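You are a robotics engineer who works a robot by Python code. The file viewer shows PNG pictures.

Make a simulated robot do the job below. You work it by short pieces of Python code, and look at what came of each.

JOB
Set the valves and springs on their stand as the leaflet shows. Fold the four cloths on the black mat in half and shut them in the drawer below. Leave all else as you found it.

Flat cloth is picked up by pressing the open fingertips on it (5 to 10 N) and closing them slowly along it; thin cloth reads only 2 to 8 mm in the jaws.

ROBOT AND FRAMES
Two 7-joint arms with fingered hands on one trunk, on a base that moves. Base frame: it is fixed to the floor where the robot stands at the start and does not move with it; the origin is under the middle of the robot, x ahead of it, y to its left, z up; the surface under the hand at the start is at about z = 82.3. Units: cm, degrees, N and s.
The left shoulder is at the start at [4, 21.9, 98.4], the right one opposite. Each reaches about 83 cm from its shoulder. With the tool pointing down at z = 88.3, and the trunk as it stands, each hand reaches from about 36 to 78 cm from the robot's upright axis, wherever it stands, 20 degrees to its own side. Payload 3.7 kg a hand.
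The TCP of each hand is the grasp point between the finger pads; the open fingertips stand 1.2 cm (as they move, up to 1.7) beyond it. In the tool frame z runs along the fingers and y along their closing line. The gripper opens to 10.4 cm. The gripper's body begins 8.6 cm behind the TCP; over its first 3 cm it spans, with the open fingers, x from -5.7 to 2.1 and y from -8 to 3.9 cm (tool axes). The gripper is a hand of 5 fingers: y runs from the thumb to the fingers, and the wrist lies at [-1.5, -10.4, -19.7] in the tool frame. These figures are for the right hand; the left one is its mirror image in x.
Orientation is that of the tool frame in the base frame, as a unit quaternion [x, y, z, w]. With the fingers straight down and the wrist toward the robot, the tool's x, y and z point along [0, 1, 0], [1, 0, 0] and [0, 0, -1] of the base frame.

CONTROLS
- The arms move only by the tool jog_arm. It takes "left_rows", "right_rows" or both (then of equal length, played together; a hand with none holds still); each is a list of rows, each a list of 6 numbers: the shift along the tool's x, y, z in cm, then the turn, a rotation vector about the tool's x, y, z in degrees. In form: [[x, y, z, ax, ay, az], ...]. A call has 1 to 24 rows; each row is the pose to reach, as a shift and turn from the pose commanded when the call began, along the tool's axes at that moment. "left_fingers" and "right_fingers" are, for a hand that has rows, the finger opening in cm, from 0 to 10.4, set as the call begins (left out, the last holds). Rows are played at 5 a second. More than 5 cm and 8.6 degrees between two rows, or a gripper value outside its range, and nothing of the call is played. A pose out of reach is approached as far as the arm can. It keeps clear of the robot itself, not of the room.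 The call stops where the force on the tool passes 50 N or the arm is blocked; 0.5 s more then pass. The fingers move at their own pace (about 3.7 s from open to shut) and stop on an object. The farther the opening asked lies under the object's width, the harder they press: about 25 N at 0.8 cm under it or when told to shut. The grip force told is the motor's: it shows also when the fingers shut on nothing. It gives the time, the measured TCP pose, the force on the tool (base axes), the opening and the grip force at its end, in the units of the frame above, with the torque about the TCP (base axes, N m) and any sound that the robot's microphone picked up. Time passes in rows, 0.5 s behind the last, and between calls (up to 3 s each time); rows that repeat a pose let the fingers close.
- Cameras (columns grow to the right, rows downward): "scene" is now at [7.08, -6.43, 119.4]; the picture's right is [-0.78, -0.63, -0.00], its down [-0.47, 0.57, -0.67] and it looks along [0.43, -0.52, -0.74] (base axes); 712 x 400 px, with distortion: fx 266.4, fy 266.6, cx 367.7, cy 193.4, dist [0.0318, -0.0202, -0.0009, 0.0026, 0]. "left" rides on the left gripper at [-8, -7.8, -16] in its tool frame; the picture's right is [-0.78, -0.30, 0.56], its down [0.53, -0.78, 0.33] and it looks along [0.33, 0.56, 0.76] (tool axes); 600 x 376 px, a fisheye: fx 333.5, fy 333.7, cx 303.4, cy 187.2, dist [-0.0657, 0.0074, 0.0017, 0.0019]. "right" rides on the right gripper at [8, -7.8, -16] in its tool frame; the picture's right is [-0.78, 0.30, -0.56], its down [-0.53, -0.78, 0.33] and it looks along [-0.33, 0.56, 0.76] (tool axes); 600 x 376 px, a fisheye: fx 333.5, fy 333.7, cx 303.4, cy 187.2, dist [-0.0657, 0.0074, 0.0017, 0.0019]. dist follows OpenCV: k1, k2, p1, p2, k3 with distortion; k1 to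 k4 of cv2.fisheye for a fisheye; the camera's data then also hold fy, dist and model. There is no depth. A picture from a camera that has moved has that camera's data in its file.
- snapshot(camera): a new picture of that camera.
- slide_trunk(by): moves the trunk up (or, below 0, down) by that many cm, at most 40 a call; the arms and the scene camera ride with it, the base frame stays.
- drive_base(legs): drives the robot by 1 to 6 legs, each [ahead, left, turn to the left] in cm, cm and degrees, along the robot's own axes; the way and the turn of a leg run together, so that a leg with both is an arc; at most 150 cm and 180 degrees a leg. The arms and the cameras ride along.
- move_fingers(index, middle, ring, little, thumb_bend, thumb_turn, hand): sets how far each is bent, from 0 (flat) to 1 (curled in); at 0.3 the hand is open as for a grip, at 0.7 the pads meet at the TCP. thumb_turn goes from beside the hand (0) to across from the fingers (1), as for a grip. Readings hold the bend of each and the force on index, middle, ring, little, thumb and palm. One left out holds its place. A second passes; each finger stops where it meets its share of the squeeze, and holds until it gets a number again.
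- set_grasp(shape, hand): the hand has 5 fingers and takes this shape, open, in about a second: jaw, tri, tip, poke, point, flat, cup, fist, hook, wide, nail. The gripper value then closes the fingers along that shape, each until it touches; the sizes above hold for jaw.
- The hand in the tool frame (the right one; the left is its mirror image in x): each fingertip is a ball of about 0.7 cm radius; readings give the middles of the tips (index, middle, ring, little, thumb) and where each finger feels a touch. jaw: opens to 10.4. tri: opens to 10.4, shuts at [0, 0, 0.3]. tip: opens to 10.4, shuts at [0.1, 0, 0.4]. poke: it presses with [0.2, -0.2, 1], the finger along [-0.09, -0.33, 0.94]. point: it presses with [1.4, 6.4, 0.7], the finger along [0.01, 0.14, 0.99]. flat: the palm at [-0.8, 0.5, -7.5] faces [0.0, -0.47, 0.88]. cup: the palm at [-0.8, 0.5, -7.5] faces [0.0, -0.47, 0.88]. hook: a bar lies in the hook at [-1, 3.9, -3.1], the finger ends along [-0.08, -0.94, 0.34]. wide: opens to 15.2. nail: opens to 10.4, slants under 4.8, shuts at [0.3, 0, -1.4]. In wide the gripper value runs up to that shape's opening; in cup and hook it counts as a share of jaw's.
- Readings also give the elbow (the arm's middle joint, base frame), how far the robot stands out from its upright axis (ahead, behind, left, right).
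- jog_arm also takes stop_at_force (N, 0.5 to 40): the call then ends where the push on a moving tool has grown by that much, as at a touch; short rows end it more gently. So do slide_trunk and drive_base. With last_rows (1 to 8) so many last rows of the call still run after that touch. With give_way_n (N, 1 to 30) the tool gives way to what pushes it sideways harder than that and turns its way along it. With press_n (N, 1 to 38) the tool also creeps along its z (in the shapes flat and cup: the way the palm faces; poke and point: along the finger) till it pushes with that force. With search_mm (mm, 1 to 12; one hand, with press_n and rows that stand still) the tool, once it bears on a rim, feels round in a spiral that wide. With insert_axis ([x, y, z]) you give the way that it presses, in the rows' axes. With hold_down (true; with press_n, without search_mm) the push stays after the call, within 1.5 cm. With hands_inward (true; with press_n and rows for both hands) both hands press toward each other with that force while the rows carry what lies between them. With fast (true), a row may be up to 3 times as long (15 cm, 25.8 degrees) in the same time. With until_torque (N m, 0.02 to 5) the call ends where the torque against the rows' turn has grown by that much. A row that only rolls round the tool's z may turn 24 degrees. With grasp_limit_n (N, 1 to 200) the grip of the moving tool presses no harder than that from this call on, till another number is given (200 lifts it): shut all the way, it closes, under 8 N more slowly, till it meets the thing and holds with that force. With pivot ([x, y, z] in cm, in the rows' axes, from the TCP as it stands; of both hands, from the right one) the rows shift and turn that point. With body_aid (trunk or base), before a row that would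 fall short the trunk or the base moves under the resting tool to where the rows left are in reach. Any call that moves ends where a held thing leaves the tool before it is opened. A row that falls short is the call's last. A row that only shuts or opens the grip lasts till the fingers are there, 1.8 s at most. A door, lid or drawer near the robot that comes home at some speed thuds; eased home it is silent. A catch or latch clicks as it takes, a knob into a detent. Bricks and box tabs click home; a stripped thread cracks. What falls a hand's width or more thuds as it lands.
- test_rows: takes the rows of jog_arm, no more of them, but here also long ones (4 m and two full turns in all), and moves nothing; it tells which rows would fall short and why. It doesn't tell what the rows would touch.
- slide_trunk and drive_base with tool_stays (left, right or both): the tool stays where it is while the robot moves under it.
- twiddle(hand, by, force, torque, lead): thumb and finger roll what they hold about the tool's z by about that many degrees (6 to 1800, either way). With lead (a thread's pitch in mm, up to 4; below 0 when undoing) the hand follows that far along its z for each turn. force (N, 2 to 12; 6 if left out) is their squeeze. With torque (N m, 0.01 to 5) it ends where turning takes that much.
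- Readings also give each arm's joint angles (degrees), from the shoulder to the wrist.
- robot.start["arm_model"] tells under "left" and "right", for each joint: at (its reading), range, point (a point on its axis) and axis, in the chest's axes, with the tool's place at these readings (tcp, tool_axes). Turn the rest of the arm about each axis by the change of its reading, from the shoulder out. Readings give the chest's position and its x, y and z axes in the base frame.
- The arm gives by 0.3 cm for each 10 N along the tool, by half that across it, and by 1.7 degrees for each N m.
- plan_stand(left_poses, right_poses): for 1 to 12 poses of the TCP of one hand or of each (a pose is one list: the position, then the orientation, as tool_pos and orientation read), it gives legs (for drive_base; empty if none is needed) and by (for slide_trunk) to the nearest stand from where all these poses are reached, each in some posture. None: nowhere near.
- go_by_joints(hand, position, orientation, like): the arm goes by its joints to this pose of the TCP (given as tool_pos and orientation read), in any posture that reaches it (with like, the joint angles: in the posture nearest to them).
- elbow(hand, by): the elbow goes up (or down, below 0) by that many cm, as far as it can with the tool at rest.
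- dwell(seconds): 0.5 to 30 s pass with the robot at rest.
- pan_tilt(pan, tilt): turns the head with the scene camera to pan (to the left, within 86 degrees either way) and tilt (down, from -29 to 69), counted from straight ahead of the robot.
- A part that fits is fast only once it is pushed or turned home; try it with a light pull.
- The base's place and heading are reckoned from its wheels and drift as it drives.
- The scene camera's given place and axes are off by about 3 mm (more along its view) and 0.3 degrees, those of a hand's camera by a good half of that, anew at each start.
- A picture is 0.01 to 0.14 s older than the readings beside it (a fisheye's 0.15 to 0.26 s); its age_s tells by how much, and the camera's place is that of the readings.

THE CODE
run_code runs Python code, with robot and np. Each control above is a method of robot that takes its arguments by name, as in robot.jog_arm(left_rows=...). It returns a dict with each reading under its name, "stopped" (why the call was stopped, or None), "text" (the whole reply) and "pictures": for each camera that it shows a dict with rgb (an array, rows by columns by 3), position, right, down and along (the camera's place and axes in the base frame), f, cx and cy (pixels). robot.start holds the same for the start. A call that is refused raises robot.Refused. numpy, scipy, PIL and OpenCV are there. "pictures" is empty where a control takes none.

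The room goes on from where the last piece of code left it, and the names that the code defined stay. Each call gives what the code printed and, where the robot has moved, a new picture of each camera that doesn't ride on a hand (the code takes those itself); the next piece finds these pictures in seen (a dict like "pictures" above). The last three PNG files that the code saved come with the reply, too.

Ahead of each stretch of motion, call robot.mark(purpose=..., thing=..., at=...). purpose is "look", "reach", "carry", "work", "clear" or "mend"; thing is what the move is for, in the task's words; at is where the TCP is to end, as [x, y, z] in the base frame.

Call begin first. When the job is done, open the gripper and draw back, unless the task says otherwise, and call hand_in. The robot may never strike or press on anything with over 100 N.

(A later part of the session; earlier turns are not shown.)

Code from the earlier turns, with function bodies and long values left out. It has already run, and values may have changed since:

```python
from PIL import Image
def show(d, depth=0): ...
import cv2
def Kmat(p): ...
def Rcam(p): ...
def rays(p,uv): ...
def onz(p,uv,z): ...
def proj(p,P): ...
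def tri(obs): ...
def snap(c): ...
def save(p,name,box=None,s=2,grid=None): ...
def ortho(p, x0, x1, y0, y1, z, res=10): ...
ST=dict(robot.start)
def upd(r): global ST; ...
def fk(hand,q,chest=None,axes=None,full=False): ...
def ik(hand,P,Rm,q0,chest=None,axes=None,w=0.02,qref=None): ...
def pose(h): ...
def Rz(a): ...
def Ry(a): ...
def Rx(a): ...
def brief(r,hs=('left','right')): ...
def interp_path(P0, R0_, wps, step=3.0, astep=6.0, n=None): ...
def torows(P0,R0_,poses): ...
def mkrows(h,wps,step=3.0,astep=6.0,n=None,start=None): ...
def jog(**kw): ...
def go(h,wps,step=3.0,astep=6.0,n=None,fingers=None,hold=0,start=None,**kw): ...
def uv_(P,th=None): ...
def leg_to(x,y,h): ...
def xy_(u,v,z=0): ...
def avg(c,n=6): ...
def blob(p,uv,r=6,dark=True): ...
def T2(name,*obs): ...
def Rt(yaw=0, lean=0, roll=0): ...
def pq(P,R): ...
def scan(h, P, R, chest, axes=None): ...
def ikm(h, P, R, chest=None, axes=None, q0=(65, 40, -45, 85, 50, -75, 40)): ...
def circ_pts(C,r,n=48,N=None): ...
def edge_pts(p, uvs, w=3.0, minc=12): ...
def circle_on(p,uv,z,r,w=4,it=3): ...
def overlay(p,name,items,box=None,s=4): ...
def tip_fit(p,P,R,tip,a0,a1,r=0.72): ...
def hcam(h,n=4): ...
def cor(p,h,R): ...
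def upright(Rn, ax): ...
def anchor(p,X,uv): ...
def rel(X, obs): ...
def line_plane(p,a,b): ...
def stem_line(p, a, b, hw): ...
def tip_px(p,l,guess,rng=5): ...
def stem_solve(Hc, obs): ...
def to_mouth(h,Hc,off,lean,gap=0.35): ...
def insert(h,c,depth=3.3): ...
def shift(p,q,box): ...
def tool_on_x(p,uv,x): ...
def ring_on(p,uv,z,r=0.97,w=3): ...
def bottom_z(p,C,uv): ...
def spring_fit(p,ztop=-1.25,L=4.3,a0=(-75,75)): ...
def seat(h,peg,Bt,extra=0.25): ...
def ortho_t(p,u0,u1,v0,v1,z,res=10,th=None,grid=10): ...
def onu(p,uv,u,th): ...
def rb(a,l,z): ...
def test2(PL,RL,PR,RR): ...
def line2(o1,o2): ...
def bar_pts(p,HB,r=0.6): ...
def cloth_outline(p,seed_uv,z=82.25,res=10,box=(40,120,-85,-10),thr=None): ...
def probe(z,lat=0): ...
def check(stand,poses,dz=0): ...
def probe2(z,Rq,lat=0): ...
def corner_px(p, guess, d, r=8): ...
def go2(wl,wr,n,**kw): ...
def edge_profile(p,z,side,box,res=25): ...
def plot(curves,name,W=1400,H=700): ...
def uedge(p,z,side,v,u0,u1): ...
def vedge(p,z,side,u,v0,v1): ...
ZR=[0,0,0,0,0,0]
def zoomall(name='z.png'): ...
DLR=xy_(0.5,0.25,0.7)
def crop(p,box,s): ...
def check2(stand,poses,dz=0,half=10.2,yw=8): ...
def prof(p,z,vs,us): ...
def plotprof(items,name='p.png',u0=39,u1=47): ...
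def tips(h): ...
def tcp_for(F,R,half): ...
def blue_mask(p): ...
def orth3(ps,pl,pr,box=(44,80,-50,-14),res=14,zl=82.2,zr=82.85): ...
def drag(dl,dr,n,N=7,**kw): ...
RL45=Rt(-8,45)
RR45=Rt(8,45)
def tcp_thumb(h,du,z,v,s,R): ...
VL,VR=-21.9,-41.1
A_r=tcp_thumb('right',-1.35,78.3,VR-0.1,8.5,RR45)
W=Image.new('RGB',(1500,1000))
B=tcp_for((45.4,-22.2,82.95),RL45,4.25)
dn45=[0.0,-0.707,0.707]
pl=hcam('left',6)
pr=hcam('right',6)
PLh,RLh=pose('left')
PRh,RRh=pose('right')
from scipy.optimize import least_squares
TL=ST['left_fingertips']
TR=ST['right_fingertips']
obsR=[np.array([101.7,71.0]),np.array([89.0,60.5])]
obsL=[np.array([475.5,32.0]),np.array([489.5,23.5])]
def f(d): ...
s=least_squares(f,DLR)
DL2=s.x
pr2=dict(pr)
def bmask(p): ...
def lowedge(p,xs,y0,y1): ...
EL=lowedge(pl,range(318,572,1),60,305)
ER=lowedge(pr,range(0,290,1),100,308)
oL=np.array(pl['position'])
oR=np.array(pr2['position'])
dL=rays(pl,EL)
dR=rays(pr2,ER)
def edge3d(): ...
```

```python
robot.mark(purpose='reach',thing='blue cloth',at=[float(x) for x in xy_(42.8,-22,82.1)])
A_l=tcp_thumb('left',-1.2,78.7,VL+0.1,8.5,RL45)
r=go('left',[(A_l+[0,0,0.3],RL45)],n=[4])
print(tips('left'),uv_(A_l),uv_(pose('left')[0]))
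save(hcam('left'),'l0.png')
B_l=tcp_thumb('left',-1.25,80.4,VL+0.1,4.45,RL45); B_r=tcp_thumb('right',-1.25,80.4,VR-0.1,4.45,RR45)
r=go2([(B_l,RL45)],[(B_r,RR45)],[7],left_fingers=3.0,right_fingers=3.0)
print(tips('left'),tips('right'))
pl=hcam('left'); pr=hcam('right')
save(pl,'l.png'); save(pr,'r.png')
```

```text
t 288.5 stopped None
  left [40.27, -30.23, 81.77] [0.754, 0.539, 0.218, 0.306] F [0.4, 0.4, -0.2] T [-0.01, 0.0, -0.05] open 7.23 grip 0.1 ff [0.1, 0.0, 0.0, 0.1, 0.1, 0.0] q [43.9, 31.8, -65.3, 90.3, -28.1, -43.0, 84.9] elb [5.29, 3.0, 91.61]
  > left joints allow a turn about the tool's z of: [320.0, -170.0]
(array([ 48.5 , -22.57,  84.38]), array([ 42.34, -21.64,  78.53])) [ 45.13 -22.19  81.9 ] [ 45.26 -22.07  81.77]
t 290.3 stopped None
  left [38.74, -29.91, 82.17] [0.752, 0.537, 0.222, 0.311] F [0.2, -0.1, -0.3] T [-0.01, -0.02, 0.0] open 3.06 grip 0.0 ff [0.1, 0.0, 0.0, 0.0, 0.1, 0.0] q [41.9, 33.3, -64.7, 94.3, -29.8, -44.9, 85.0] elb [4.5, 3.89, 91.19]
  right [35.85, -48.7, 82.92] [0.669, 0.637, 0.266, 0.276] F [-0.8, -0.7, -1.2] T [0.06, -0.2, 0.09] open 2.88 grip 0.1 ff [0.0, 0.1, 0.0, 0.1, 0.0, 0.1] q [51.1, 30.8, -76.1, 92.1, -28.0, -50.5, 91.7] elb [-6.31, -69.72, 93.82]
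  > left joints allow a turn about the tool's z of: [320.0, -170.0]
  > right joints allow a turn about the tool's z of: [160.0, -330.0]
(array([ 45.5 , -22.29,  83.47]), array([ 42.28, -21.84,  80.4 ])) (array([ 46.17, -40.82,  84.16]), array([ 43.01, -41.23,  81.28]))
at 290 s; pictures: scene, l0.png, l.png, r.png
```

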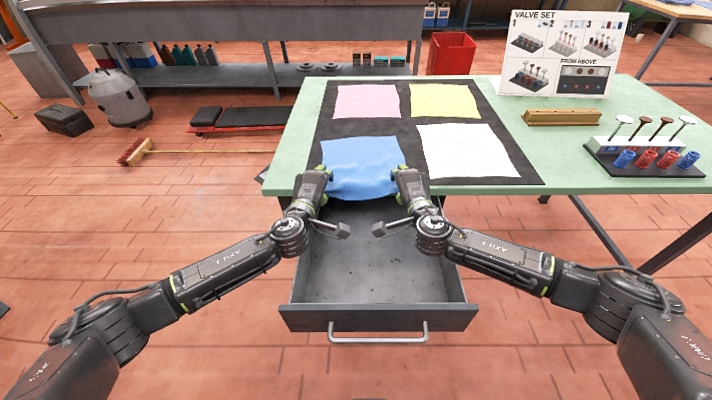

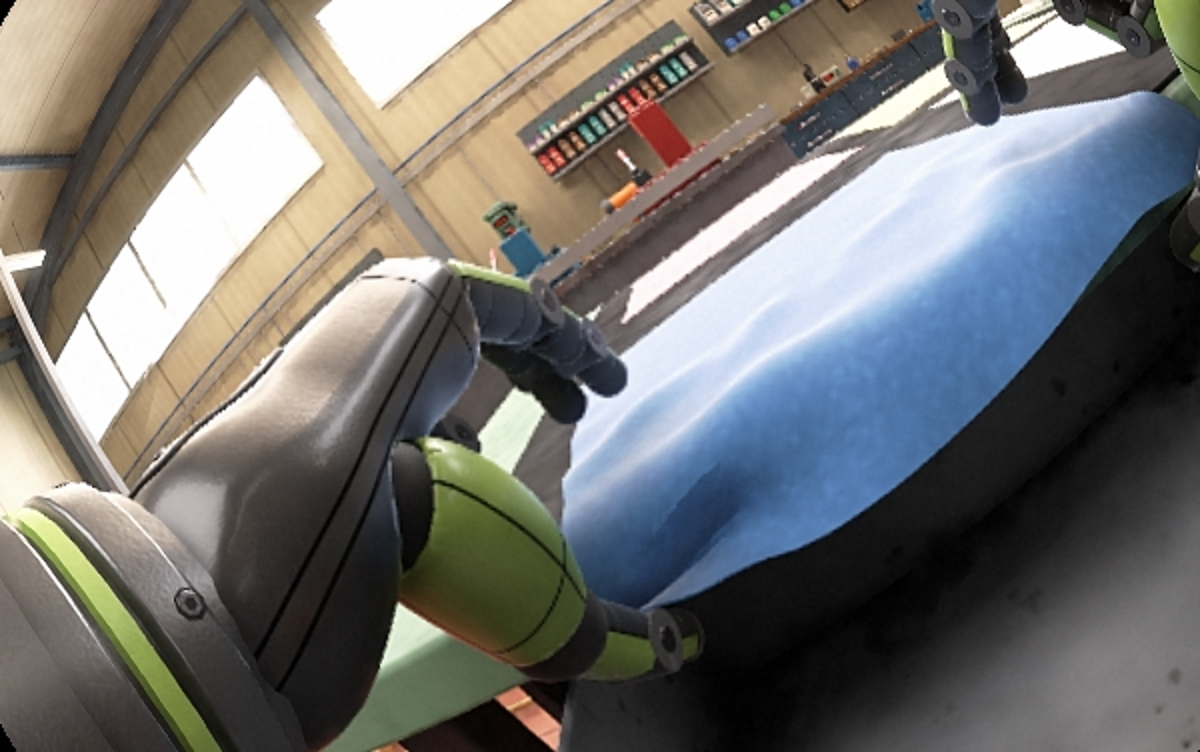

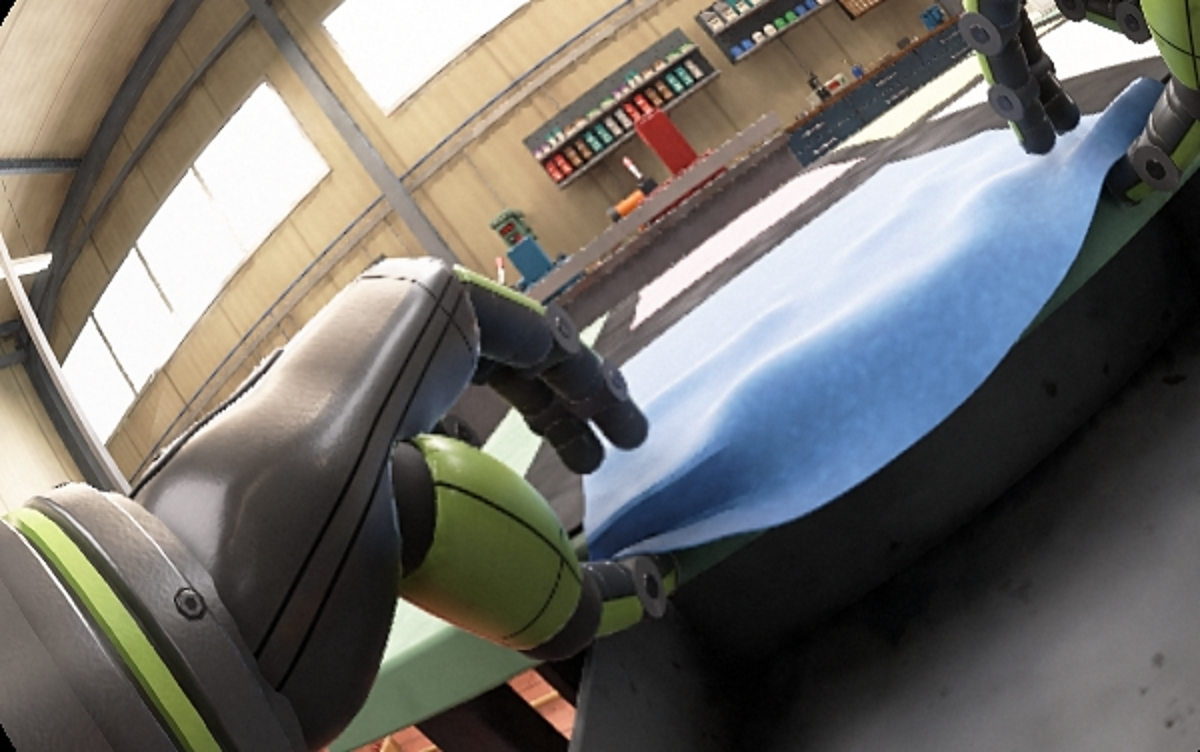

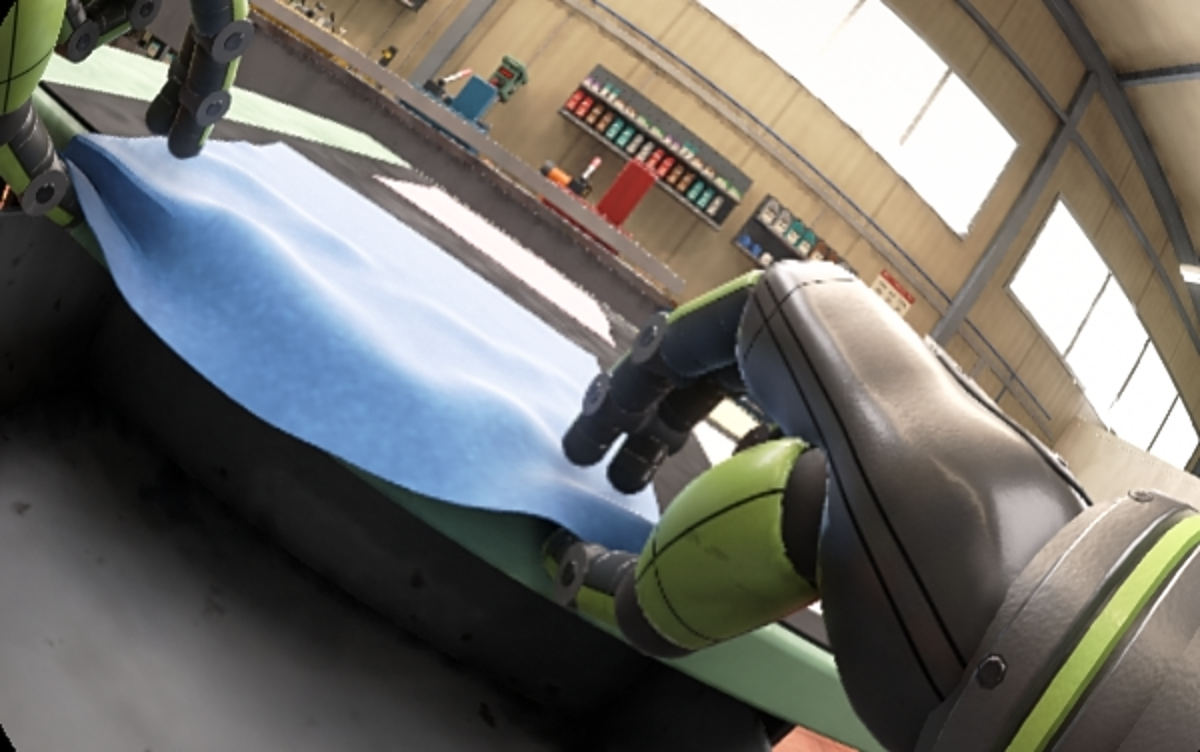

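```python
robot.mark(purpose='work',thing='blue cloth',at=[float(x) for x in xy_(42.8,-22,82.1)])
C_l=tcp_thumb('left',-1.55,81.55,VL+0.1,1.6,RL45); C_r=tcp_thumb('right',-1.25,81.55,VR-0.1,1.6,RR45)
print(uv_(C_l),uv_(C_r))
r=go2([(C_l,RL45)],[(C_r,RR45)],[10],left_fingers=0,right_fingers=0,grasp_limit_n=7.5)
print(tips('left'),tips('right'),ST['left_fingertips'],ST['right_fingertips'])
pl=hcam('left'); pr=hcam('right')
save(pl,'l.png'); save(pr,'r.png')
```

```text
[ 42.36 -21.85  82.31] [ 43.41 -41.15  83.01]
t 292.8 stopped None
  left [37.43, -29.51, 82.41] [0.751, 0.537, 0.223, 0.312] F [0.4, -0.2, 2.2] T [-0.03, -0.06, 0.0] open 0.0 grip 7.9 ff [0.1, 0.0, 0.0, 0.1, 0.0, 0.1] q [41.0, 34.8, -65.2, 97.6, -30.0, -46.7, 85.2] elb [3.99, 4.79, 91.29]
  right [34.87, -48.58, 83.24] [0.668, 0.636, 0.268, 0.278] F [-0.3, -1.3, 2.5] T [0.03, -0.26, 0.08] open 0.0 grip 7.4 ff [0.0, 0.1, 0.1, 0.0, 0.0, 0.0] q [50.4, 31.8, -75.9, 94.6, -28.3, -51.7, 91.2] elb [-6.81, -70.12, 93.61]
  > left joints allow a turn about the tool's z of: [320.0, -160.0]
  > right joints allow a turn about the tool's z of: [160.0, -330.0]
(array([ 42.95, -22.08,  82.49]), array([ 42.11, -21.87,  81.6 ])) (array([ 43.82, -41.  ,  83.17]), array([ 42.99, -41.19,  82.55])) [[-1.01, 0.31, 0.35], [0.83, 0.69, 0.43], [2.4, -0.78, -6.02], [3.58, -0.78, -6.76], [0.0, -0.74, 0.41]] [[0.88, 0.06, 0.4], [-0.78, 0.41, 0.28], [-2.51, -0.61, -6.44], [-3.69, -0.55, -6.89], [-0.02, -0.8, 0.17]]
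at 293 s; pictures: scene, l.png, r.png
```

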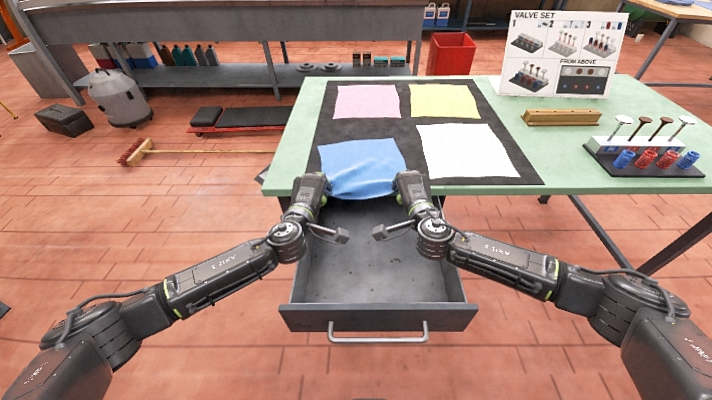

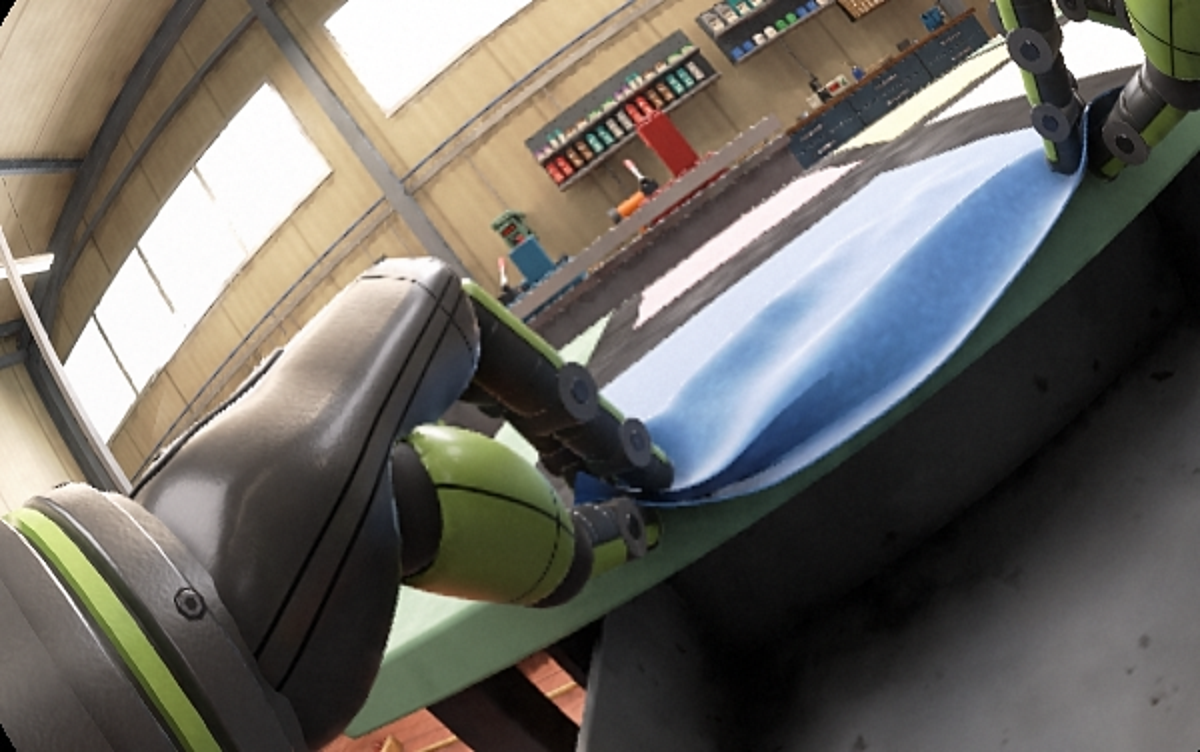

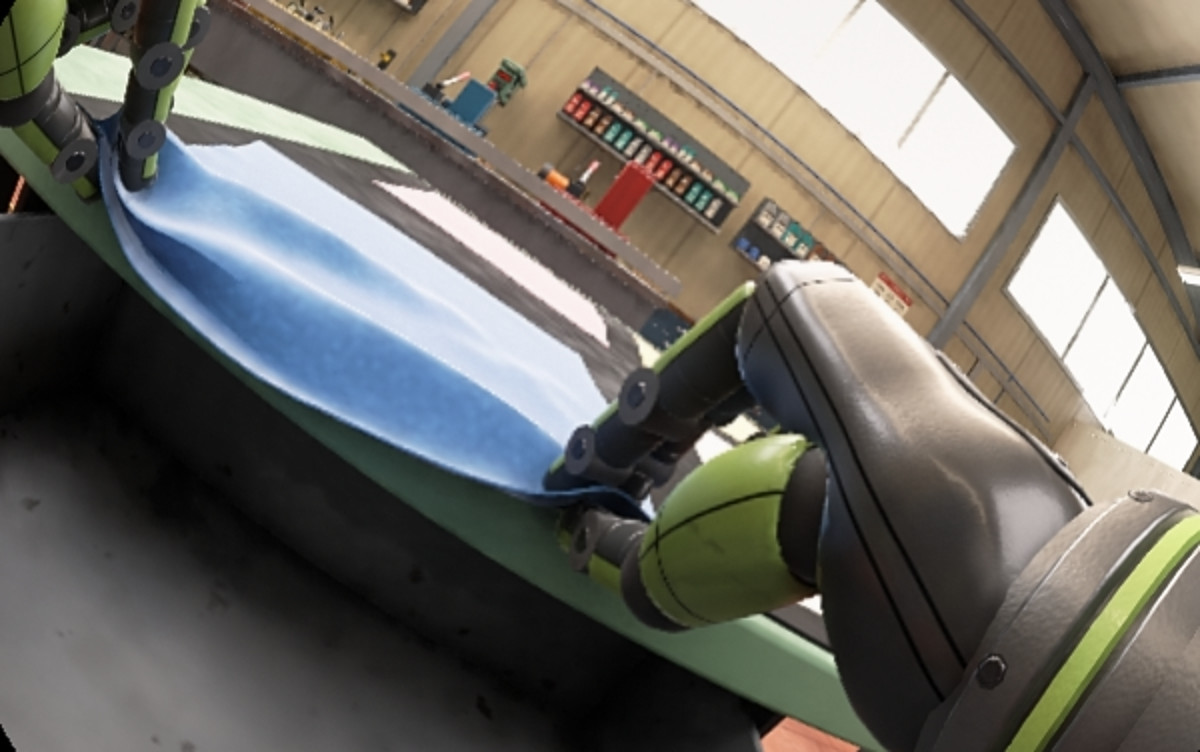

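```python
robot.mark(purpose='carry',thing='blue cloth',at=[float(x) for x in xy_(38,-25,108)])
PL,_=pose('left'); PR,_=pose('right')
r=go2([(PL+xy_(-0.3,0,1.0),RL45),(PL+xy_(-0.6,0,6),Rt(-8,38))],[(PR+xy_(-0.3,0,1.0),RR45),(PR+xy_(-0.6,0,6),Rt(8,38))],[2,4])
print(ST['left_fingertips'],ST['right_fingertips'])
pl=hcam('left'); pr=hcam('right')
save(pl,'l.png'); save(pr,'r.png')
```

```text
t 294.5 stopped None
  left [36.88, -29.33, 88.3] [0.767, 0.552, 0.191, 0.264] F [0.0, 0.0, -0.1] T [-0.02, -0.01, -0.01] open 0.0 grip 7.4 ff [0.0, 0.0, 0.0, 0.0, 0.0, 0.0] q [51.3, 37.9, -66.1, 106.3, -6.8, -56.3, 72.0] elb [6.7, 5.72, 95.37]
  right [34.32, -48.45, 89.02] [0.686, 0.652, 0.22, 0.236] F [-0.8, -0.4, -1.2] T [0.06, -0.21, 0.08] open 0.0 grip 7.8 ff [0.0, 0.0, 0.0, 0.0, 0.1, 0.1] q [60.5, 33.9, -75.7, 102.6, -5.1, -59.4, 77.7] elb [-4.81, -71.5, 98.1]
  > left joints allow a turn about the tool's z of: [330.0, -130.0]
  > right joints allow a turn about the tool's z of: [140.0, -340.0]
[[-1.01, 0.31, 0.35], [0.79, 0.59, 0.43], [2.58, -0.37, -6.62], [3.7, -0.48, -7.08], [0.0, -0.74, 0.41]] [[0.88, 0.06, 0.4], [-0.81, 0.28, 0.37], [-2.48, -0.34, -6.61], [-3.7, -0.41, -7.08], [-0.02, -0.8, 0.17]]
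at 294 s; pictures: scene, l.png, r.png
```

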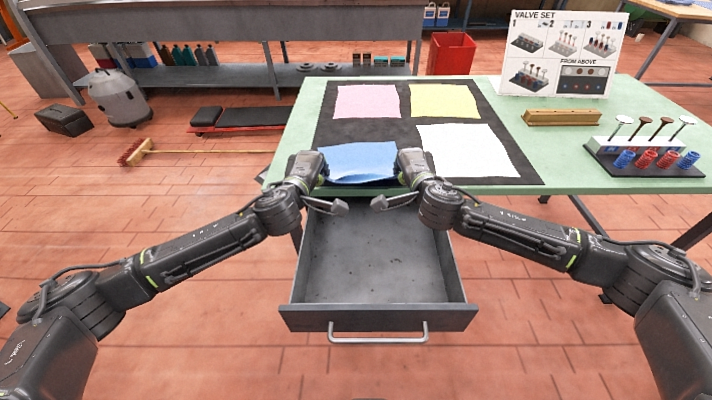

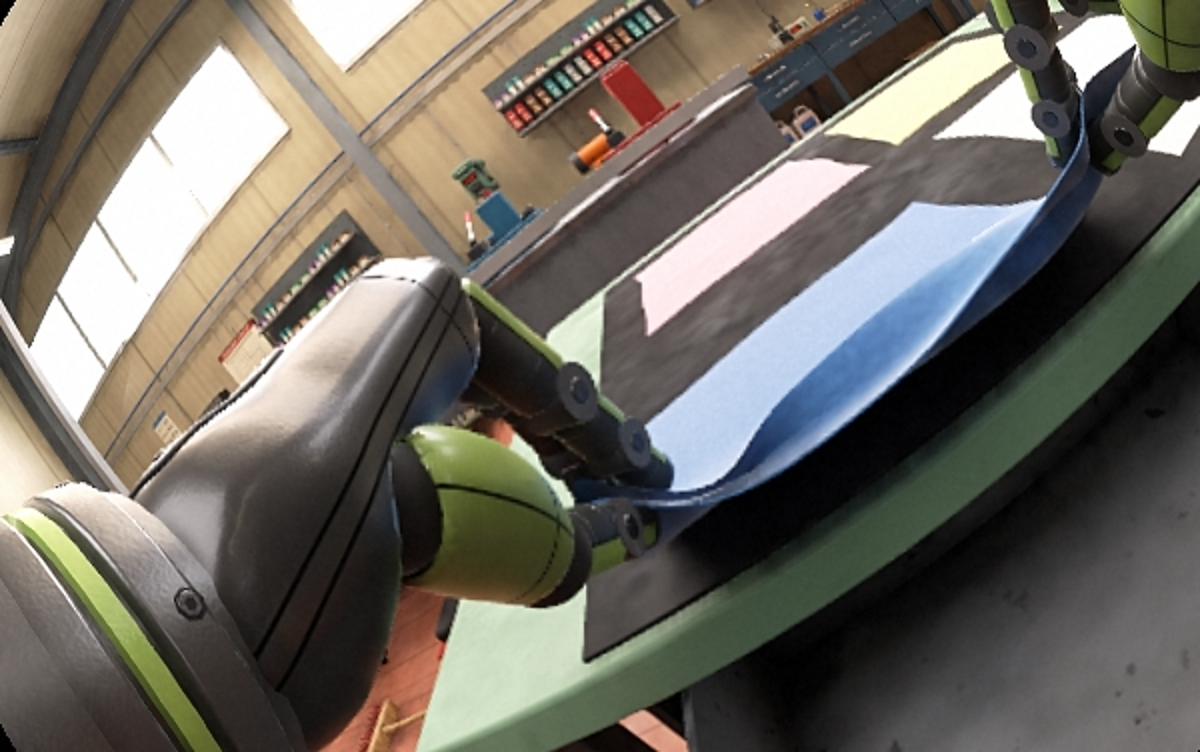

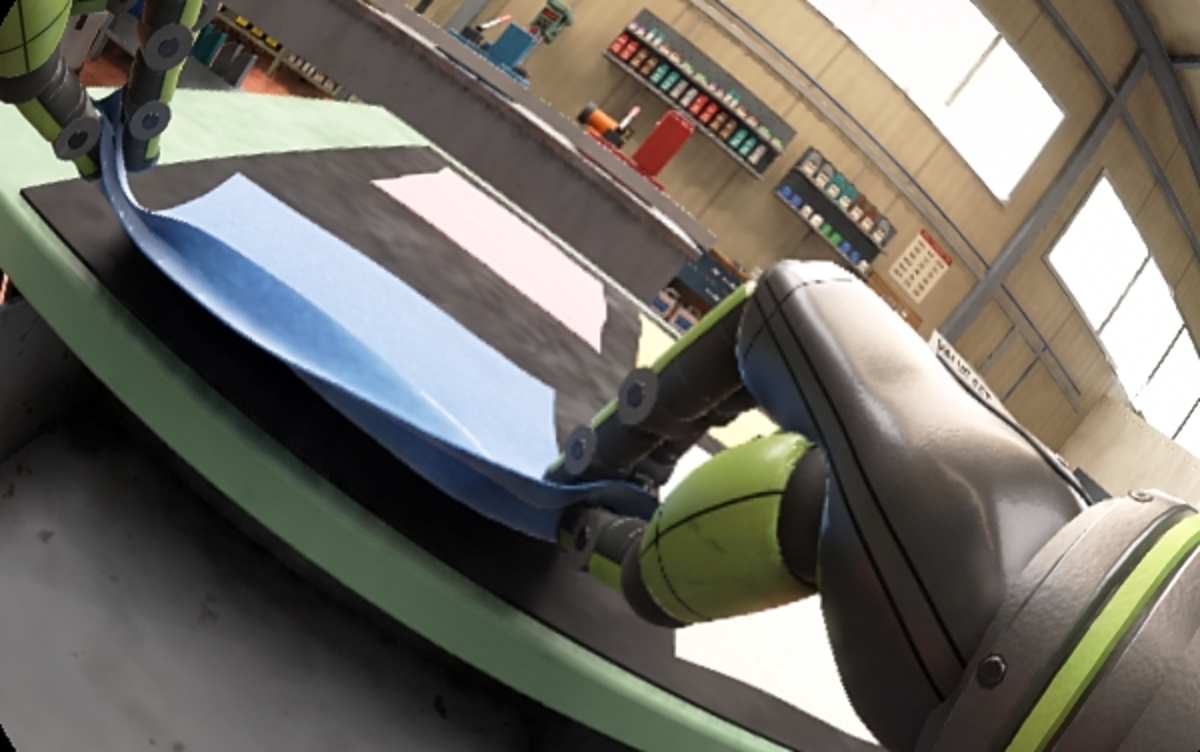

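```python
ps=avg('scene',6)
a=ortho_t(ps,5,50,-60,-10,76.8,res=14,grid=5); b=ortho_t(ps,15,60,-60,-10,66.2,res=14,grid=5)
Image.fromarray(np.hstack([a,b])).save('o.png')
OFF={'left':np.zeros(3),'right':xy_(0.7,0,0.68)}
def both(u,v,z,lean,half=10.0,yw=8,dzl=0,dul=0):
    return (xy_(u+dul,v+half,z+dzl)+OFF['left'],Rt(-yw,lean)),(xy_(u,v-half,z)+OFF['right'],Rt(yw,lean))
def path2(wps,n,**kw):
    L=[];R=[]
    for w in wps:
        l,r_=both(*w[:4],**(w[4] if len(w)>4 else {})); L.append(l); R.append(r_)
    return dict(left_rows=mkrows('left',L,n=n),right_rows=mkrows('right',R,n=n))
W1=[(41.5,-32.3,98,28,dict(half=9.8)),(39,-34,106,20),(35.5,-35,106,15)]
rows=path2(W1,[4,4,3]); print(robot.test_rows(**rows)['text'])
```

```text
every row is in reach
left fingertips at the last pose, as now bent (base frame): [[30.1, -32.3, 105.7], [30.9, -30.6, 105.8], [28.9, -28.1, 112.3], [29.1, -26.9, 112.8], [29.4, -31.0, 105.5]]
right fingertips at the last pose, as now bent (base frame): [[27.3, -50.1, 106.4], [27.4, -51.8, 106.4], [24.8, -53.4, 113.0], [24.5, -54.6, 113.4], [26.3, -50.9, 106.3]]
at 294 s; pictures: scene, o.png
```

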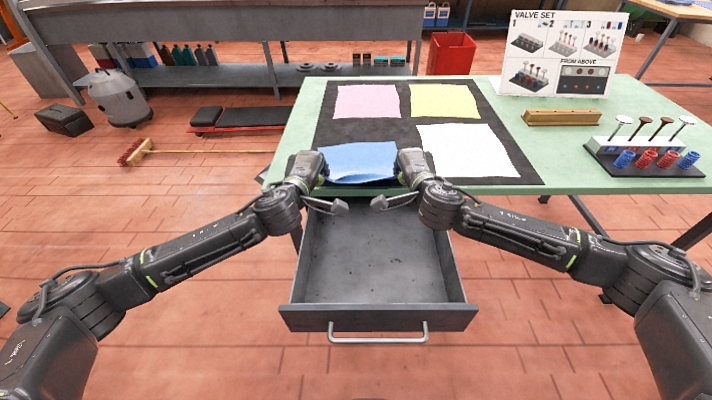

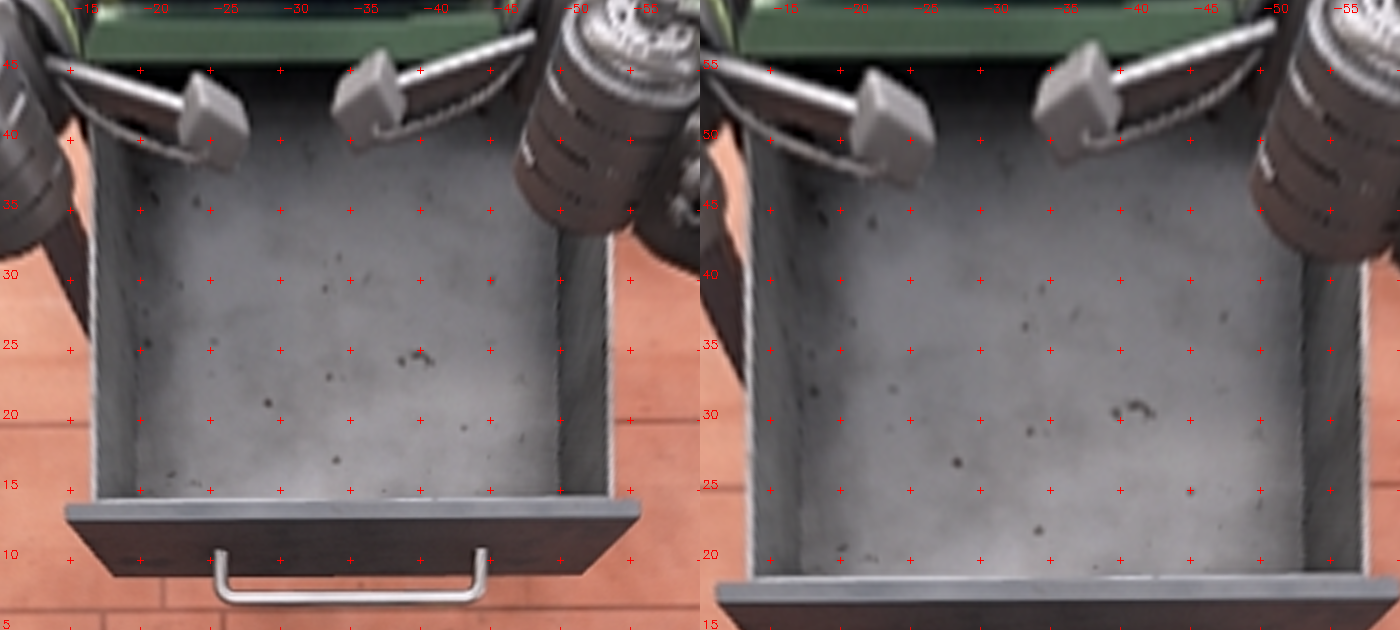

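```python
robot.mark(purpose='carry',thing='blue cloth',at=[float(x) for x in xy_(35.5,-25,99)])
W1=[(41.5,-32.3,98,28,dict(half=9.8)),(39.5,-34,106,20),(36.5,-35.1,106,15),(35.5,-35.1,98,8)]
r=jog(**path2(W1,[5,5,4,5]))
ps=avg('scene',4); pl=hcam('left'); pr=hcam('right')
save(pl,'l.png'); save(pr,'r.png'); save(ps,'s.png',box=(240,60,520,340),s=4)
```

```text
t 298.8 stopped None
  left [30.06, -31.43, 98.09] [0.811, 0.581, 0.039, 0.057] F [-0.4, -2.9, 0.0] T [-0.05, 0.04, 0.02] open 0.0 grip 7.4 ff [0.1, 0.0, 0.0, 0.0, 0.1, 0.0] q [75.2, 30.2, -61.5, 106.9, 43.6, -89.8, 55.8] elb [12.62, 0.91, 104.91]
  right [26.96, -51.04, 98.83] [0.722, 0.689, 0.049, 0.051] F [0.5, 2.9, -0.6] T [0.04, -0.04, -0.01] open 0.0 grip 7.6 ff [0.0, 0.0, 0.1, 0.1, 0.0, 0.0] q [81.9, 38.6, -68.6, 107.4, 50.7, -82.2, 55.8] elb [-3.6, -73.99, 108.3]
  > left joints allow a turn about the tool's z of: [150.0, -140.0]
  > right joints allow a turn about the tool's z of: [150.0, -150.0]
at 299 s; pictures: scene, l.png, r.png, s.png
```

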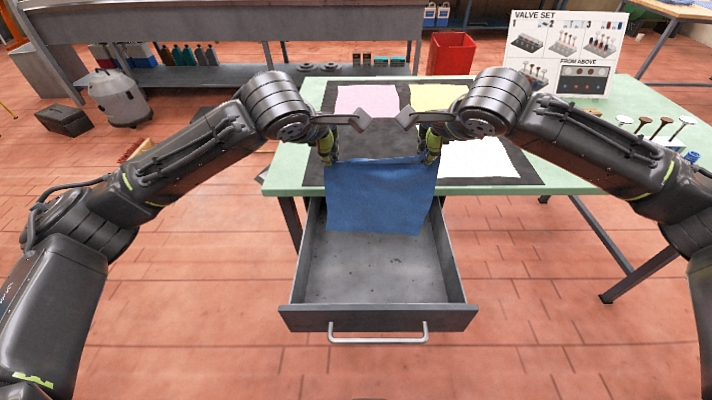

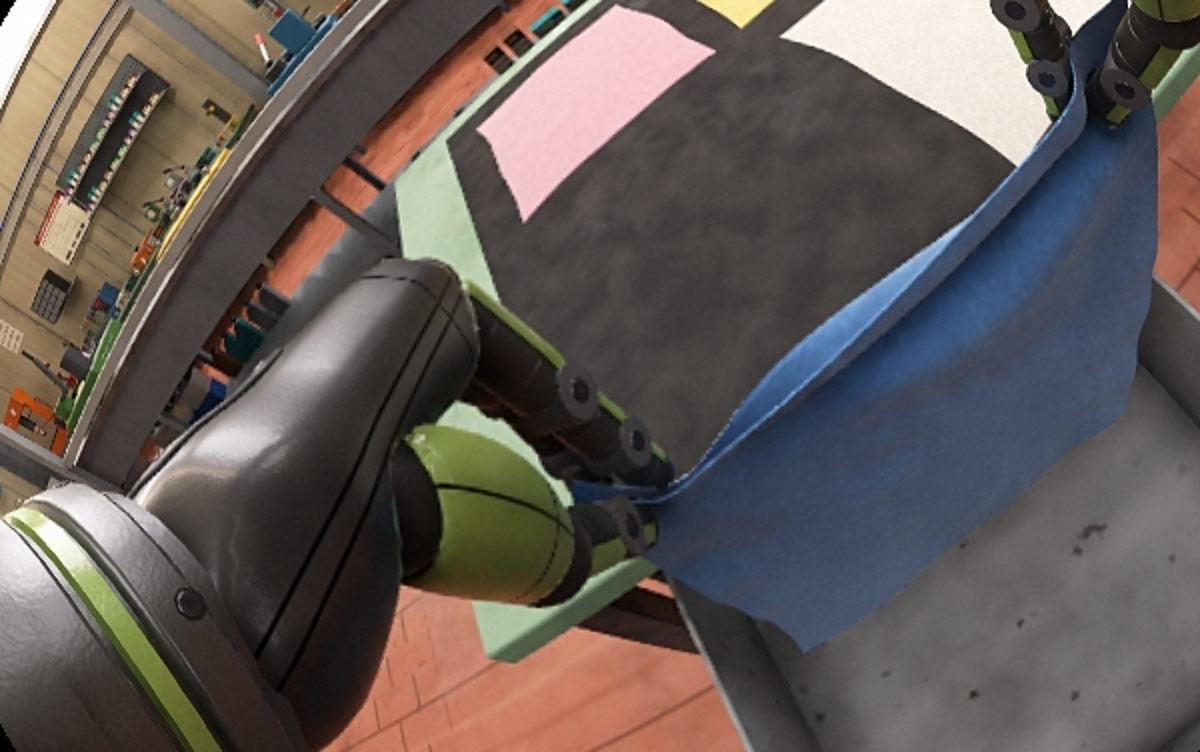

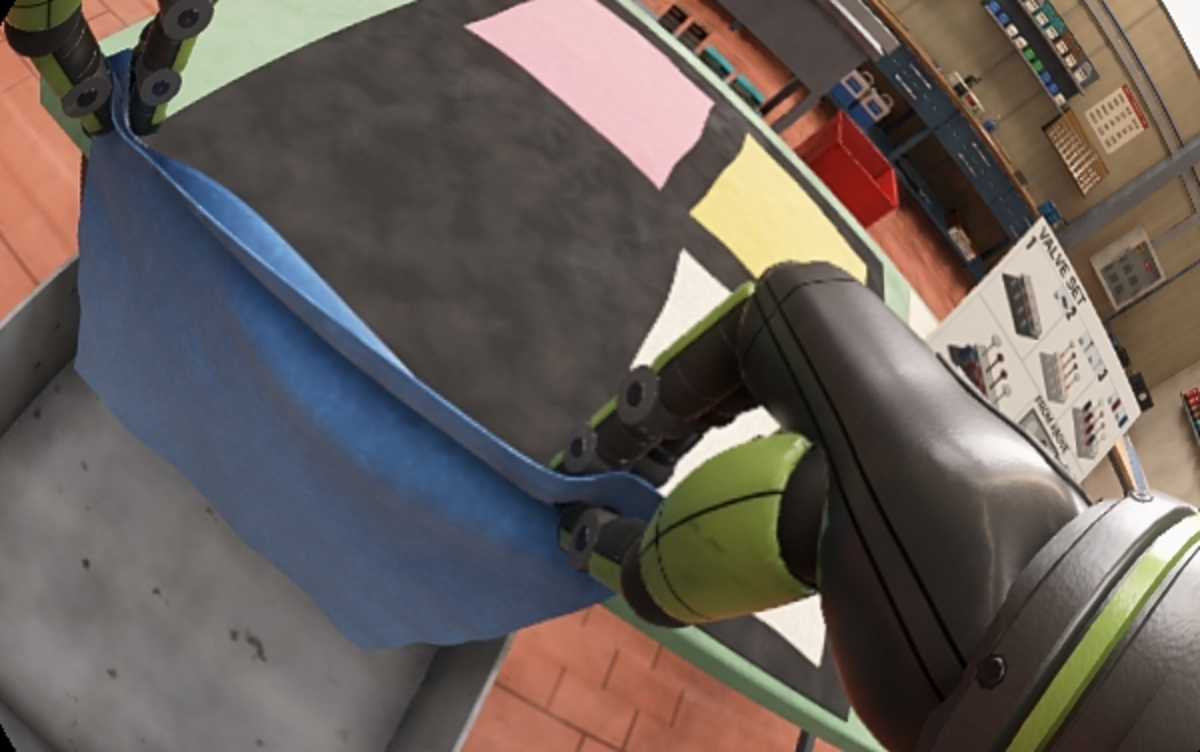

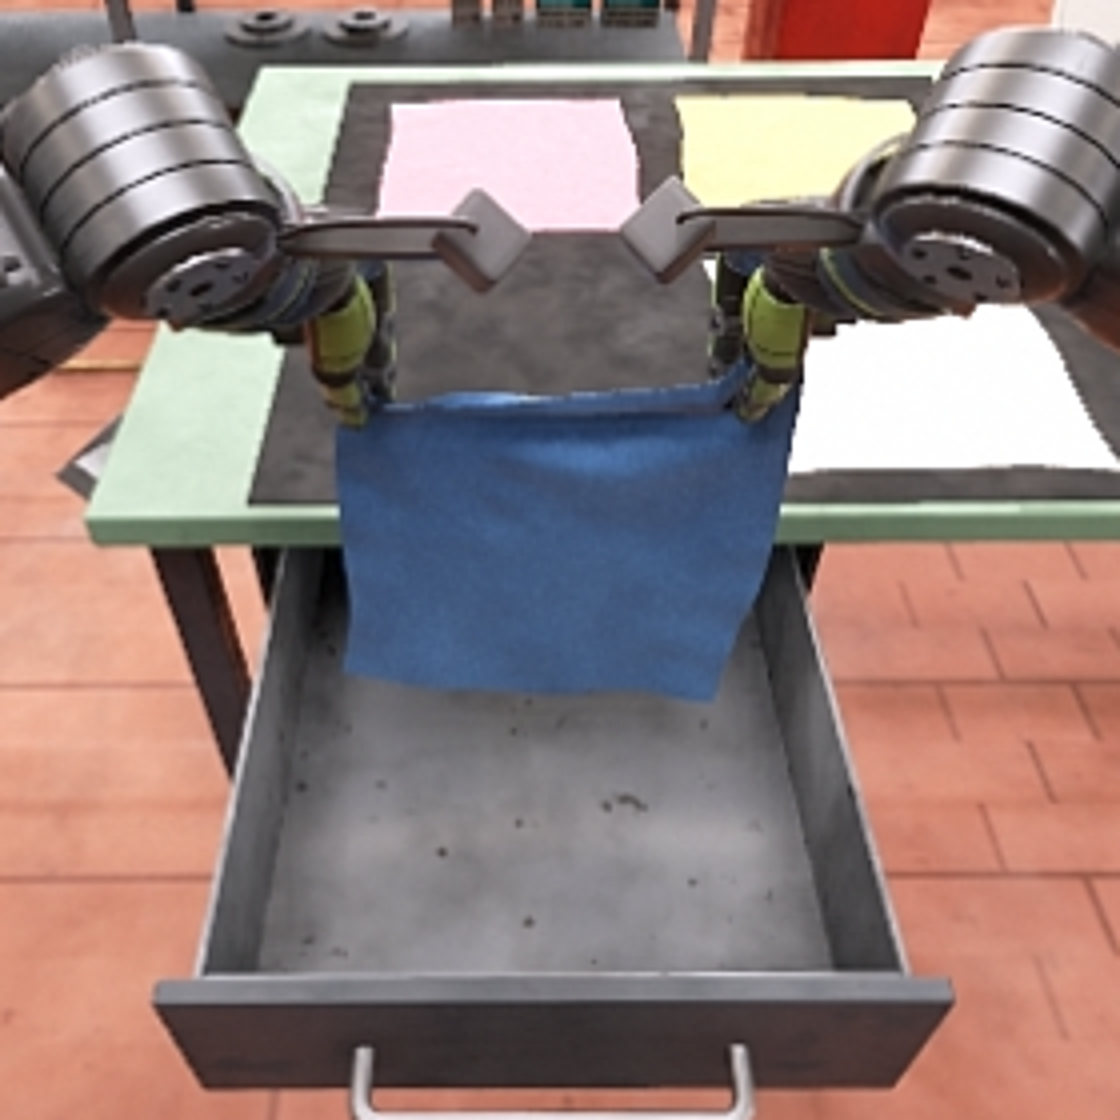

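```python
ps=avg('scene',6); pl=hcam('left'); pr=hcam('right')
pr2=dict(pr); pr2['position']=pr['position']-OFF['right']
for nm,a,b,c in[('LL',(402.5,325.7),(37.5,183),(325.7,227.8)),('LR',(562,208),(180.5,323.5),(418.2,235))]:
    for obs in([(pl,a),(ps,c)],[(pr2,b),(ps,c)],[(pl,a),(pr2,b)],[(pl,a),(pr2,b),(ps,c)]):
        X,e=tri([(p,np.array(q,float)) for p,q in obs]); print(nm,np.round(uv_(X),2),e)
print(tips('left'),tips('right'))
```

```text
LL [ 34.41 -22.09  76.21] [array([-0.3,  0.1]), array([0.1, 0. ])]
LL [ 34.48 -22.05  76.12] [array([-0. , -0.1]), array([0.1, 0. ])]
LL [ 34.41 -22.14  76.27] [array([-0.1, -0.2]), array([-0.1,  0.1])]
LL [ 34.44 -22.08  76.16] [array([-0.3, -0.1]), array([-0.1,  0. ]), array([0.1, 0. ])]
LR [ 33.62 -46.34  73.89] [array([ 1.3, -2.8]), array([-1.3,  0.6])]
LR [ 33.65 -46.3   74.09] [array([2.5, 1.8]), array([-1.4,  0. ])]
LR [ 33.6  -45.96  73.89] [array([-0.5, -0.6]), array([-0.4,  0.7])]
LR [ 33.62 -46.2   73.95] [array([ 0.6, -2.2]), array([1.4, 1.6]), array([-1.8,  0.4])]
(array([ 35.98, -25.34,  97.69]), array([ 34.79, -25.09,  97.58])) (array([ 36.4 , -44.87,  98.5 ]), array([ 35.37, -45.15,  98.55]))
at 300 s; pictures: none, as the robot has not moved
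```

```python
save(pr,'r.png',box=(0,0,120,110),s=8,grid=10); save(pl,'l.png',box=(480,0,600,110),s=8,grid=10); save(ps,'s.png',box=(300,130,460,190),s=9,grid=10)
for z in(97.6,99.6,101.6,103.6):
    P,R=pose('left'); print(z,proj(pr2,P+R@np.array([2.0,0,0.35-(z-97.6)])), proj(pl,pose('right')[0]-OFF['right']+pose('right')[1]@np.array([-2.0,-0.2,0.35-(z-97.6)])))
```

```text
97.6 [[52.25 33.42]] [[557.83  34.43]]
99.6 [[52.44 11.31]] [[558.03  12.36]]
101.6 [[ 53.57 -13.26]] [[557.35 -12.23]]
103.6 [[ 55.92 -40.43]] [[555.49 -39.52]]
at 300 s; pictures: r.png, l.png, s.png
```

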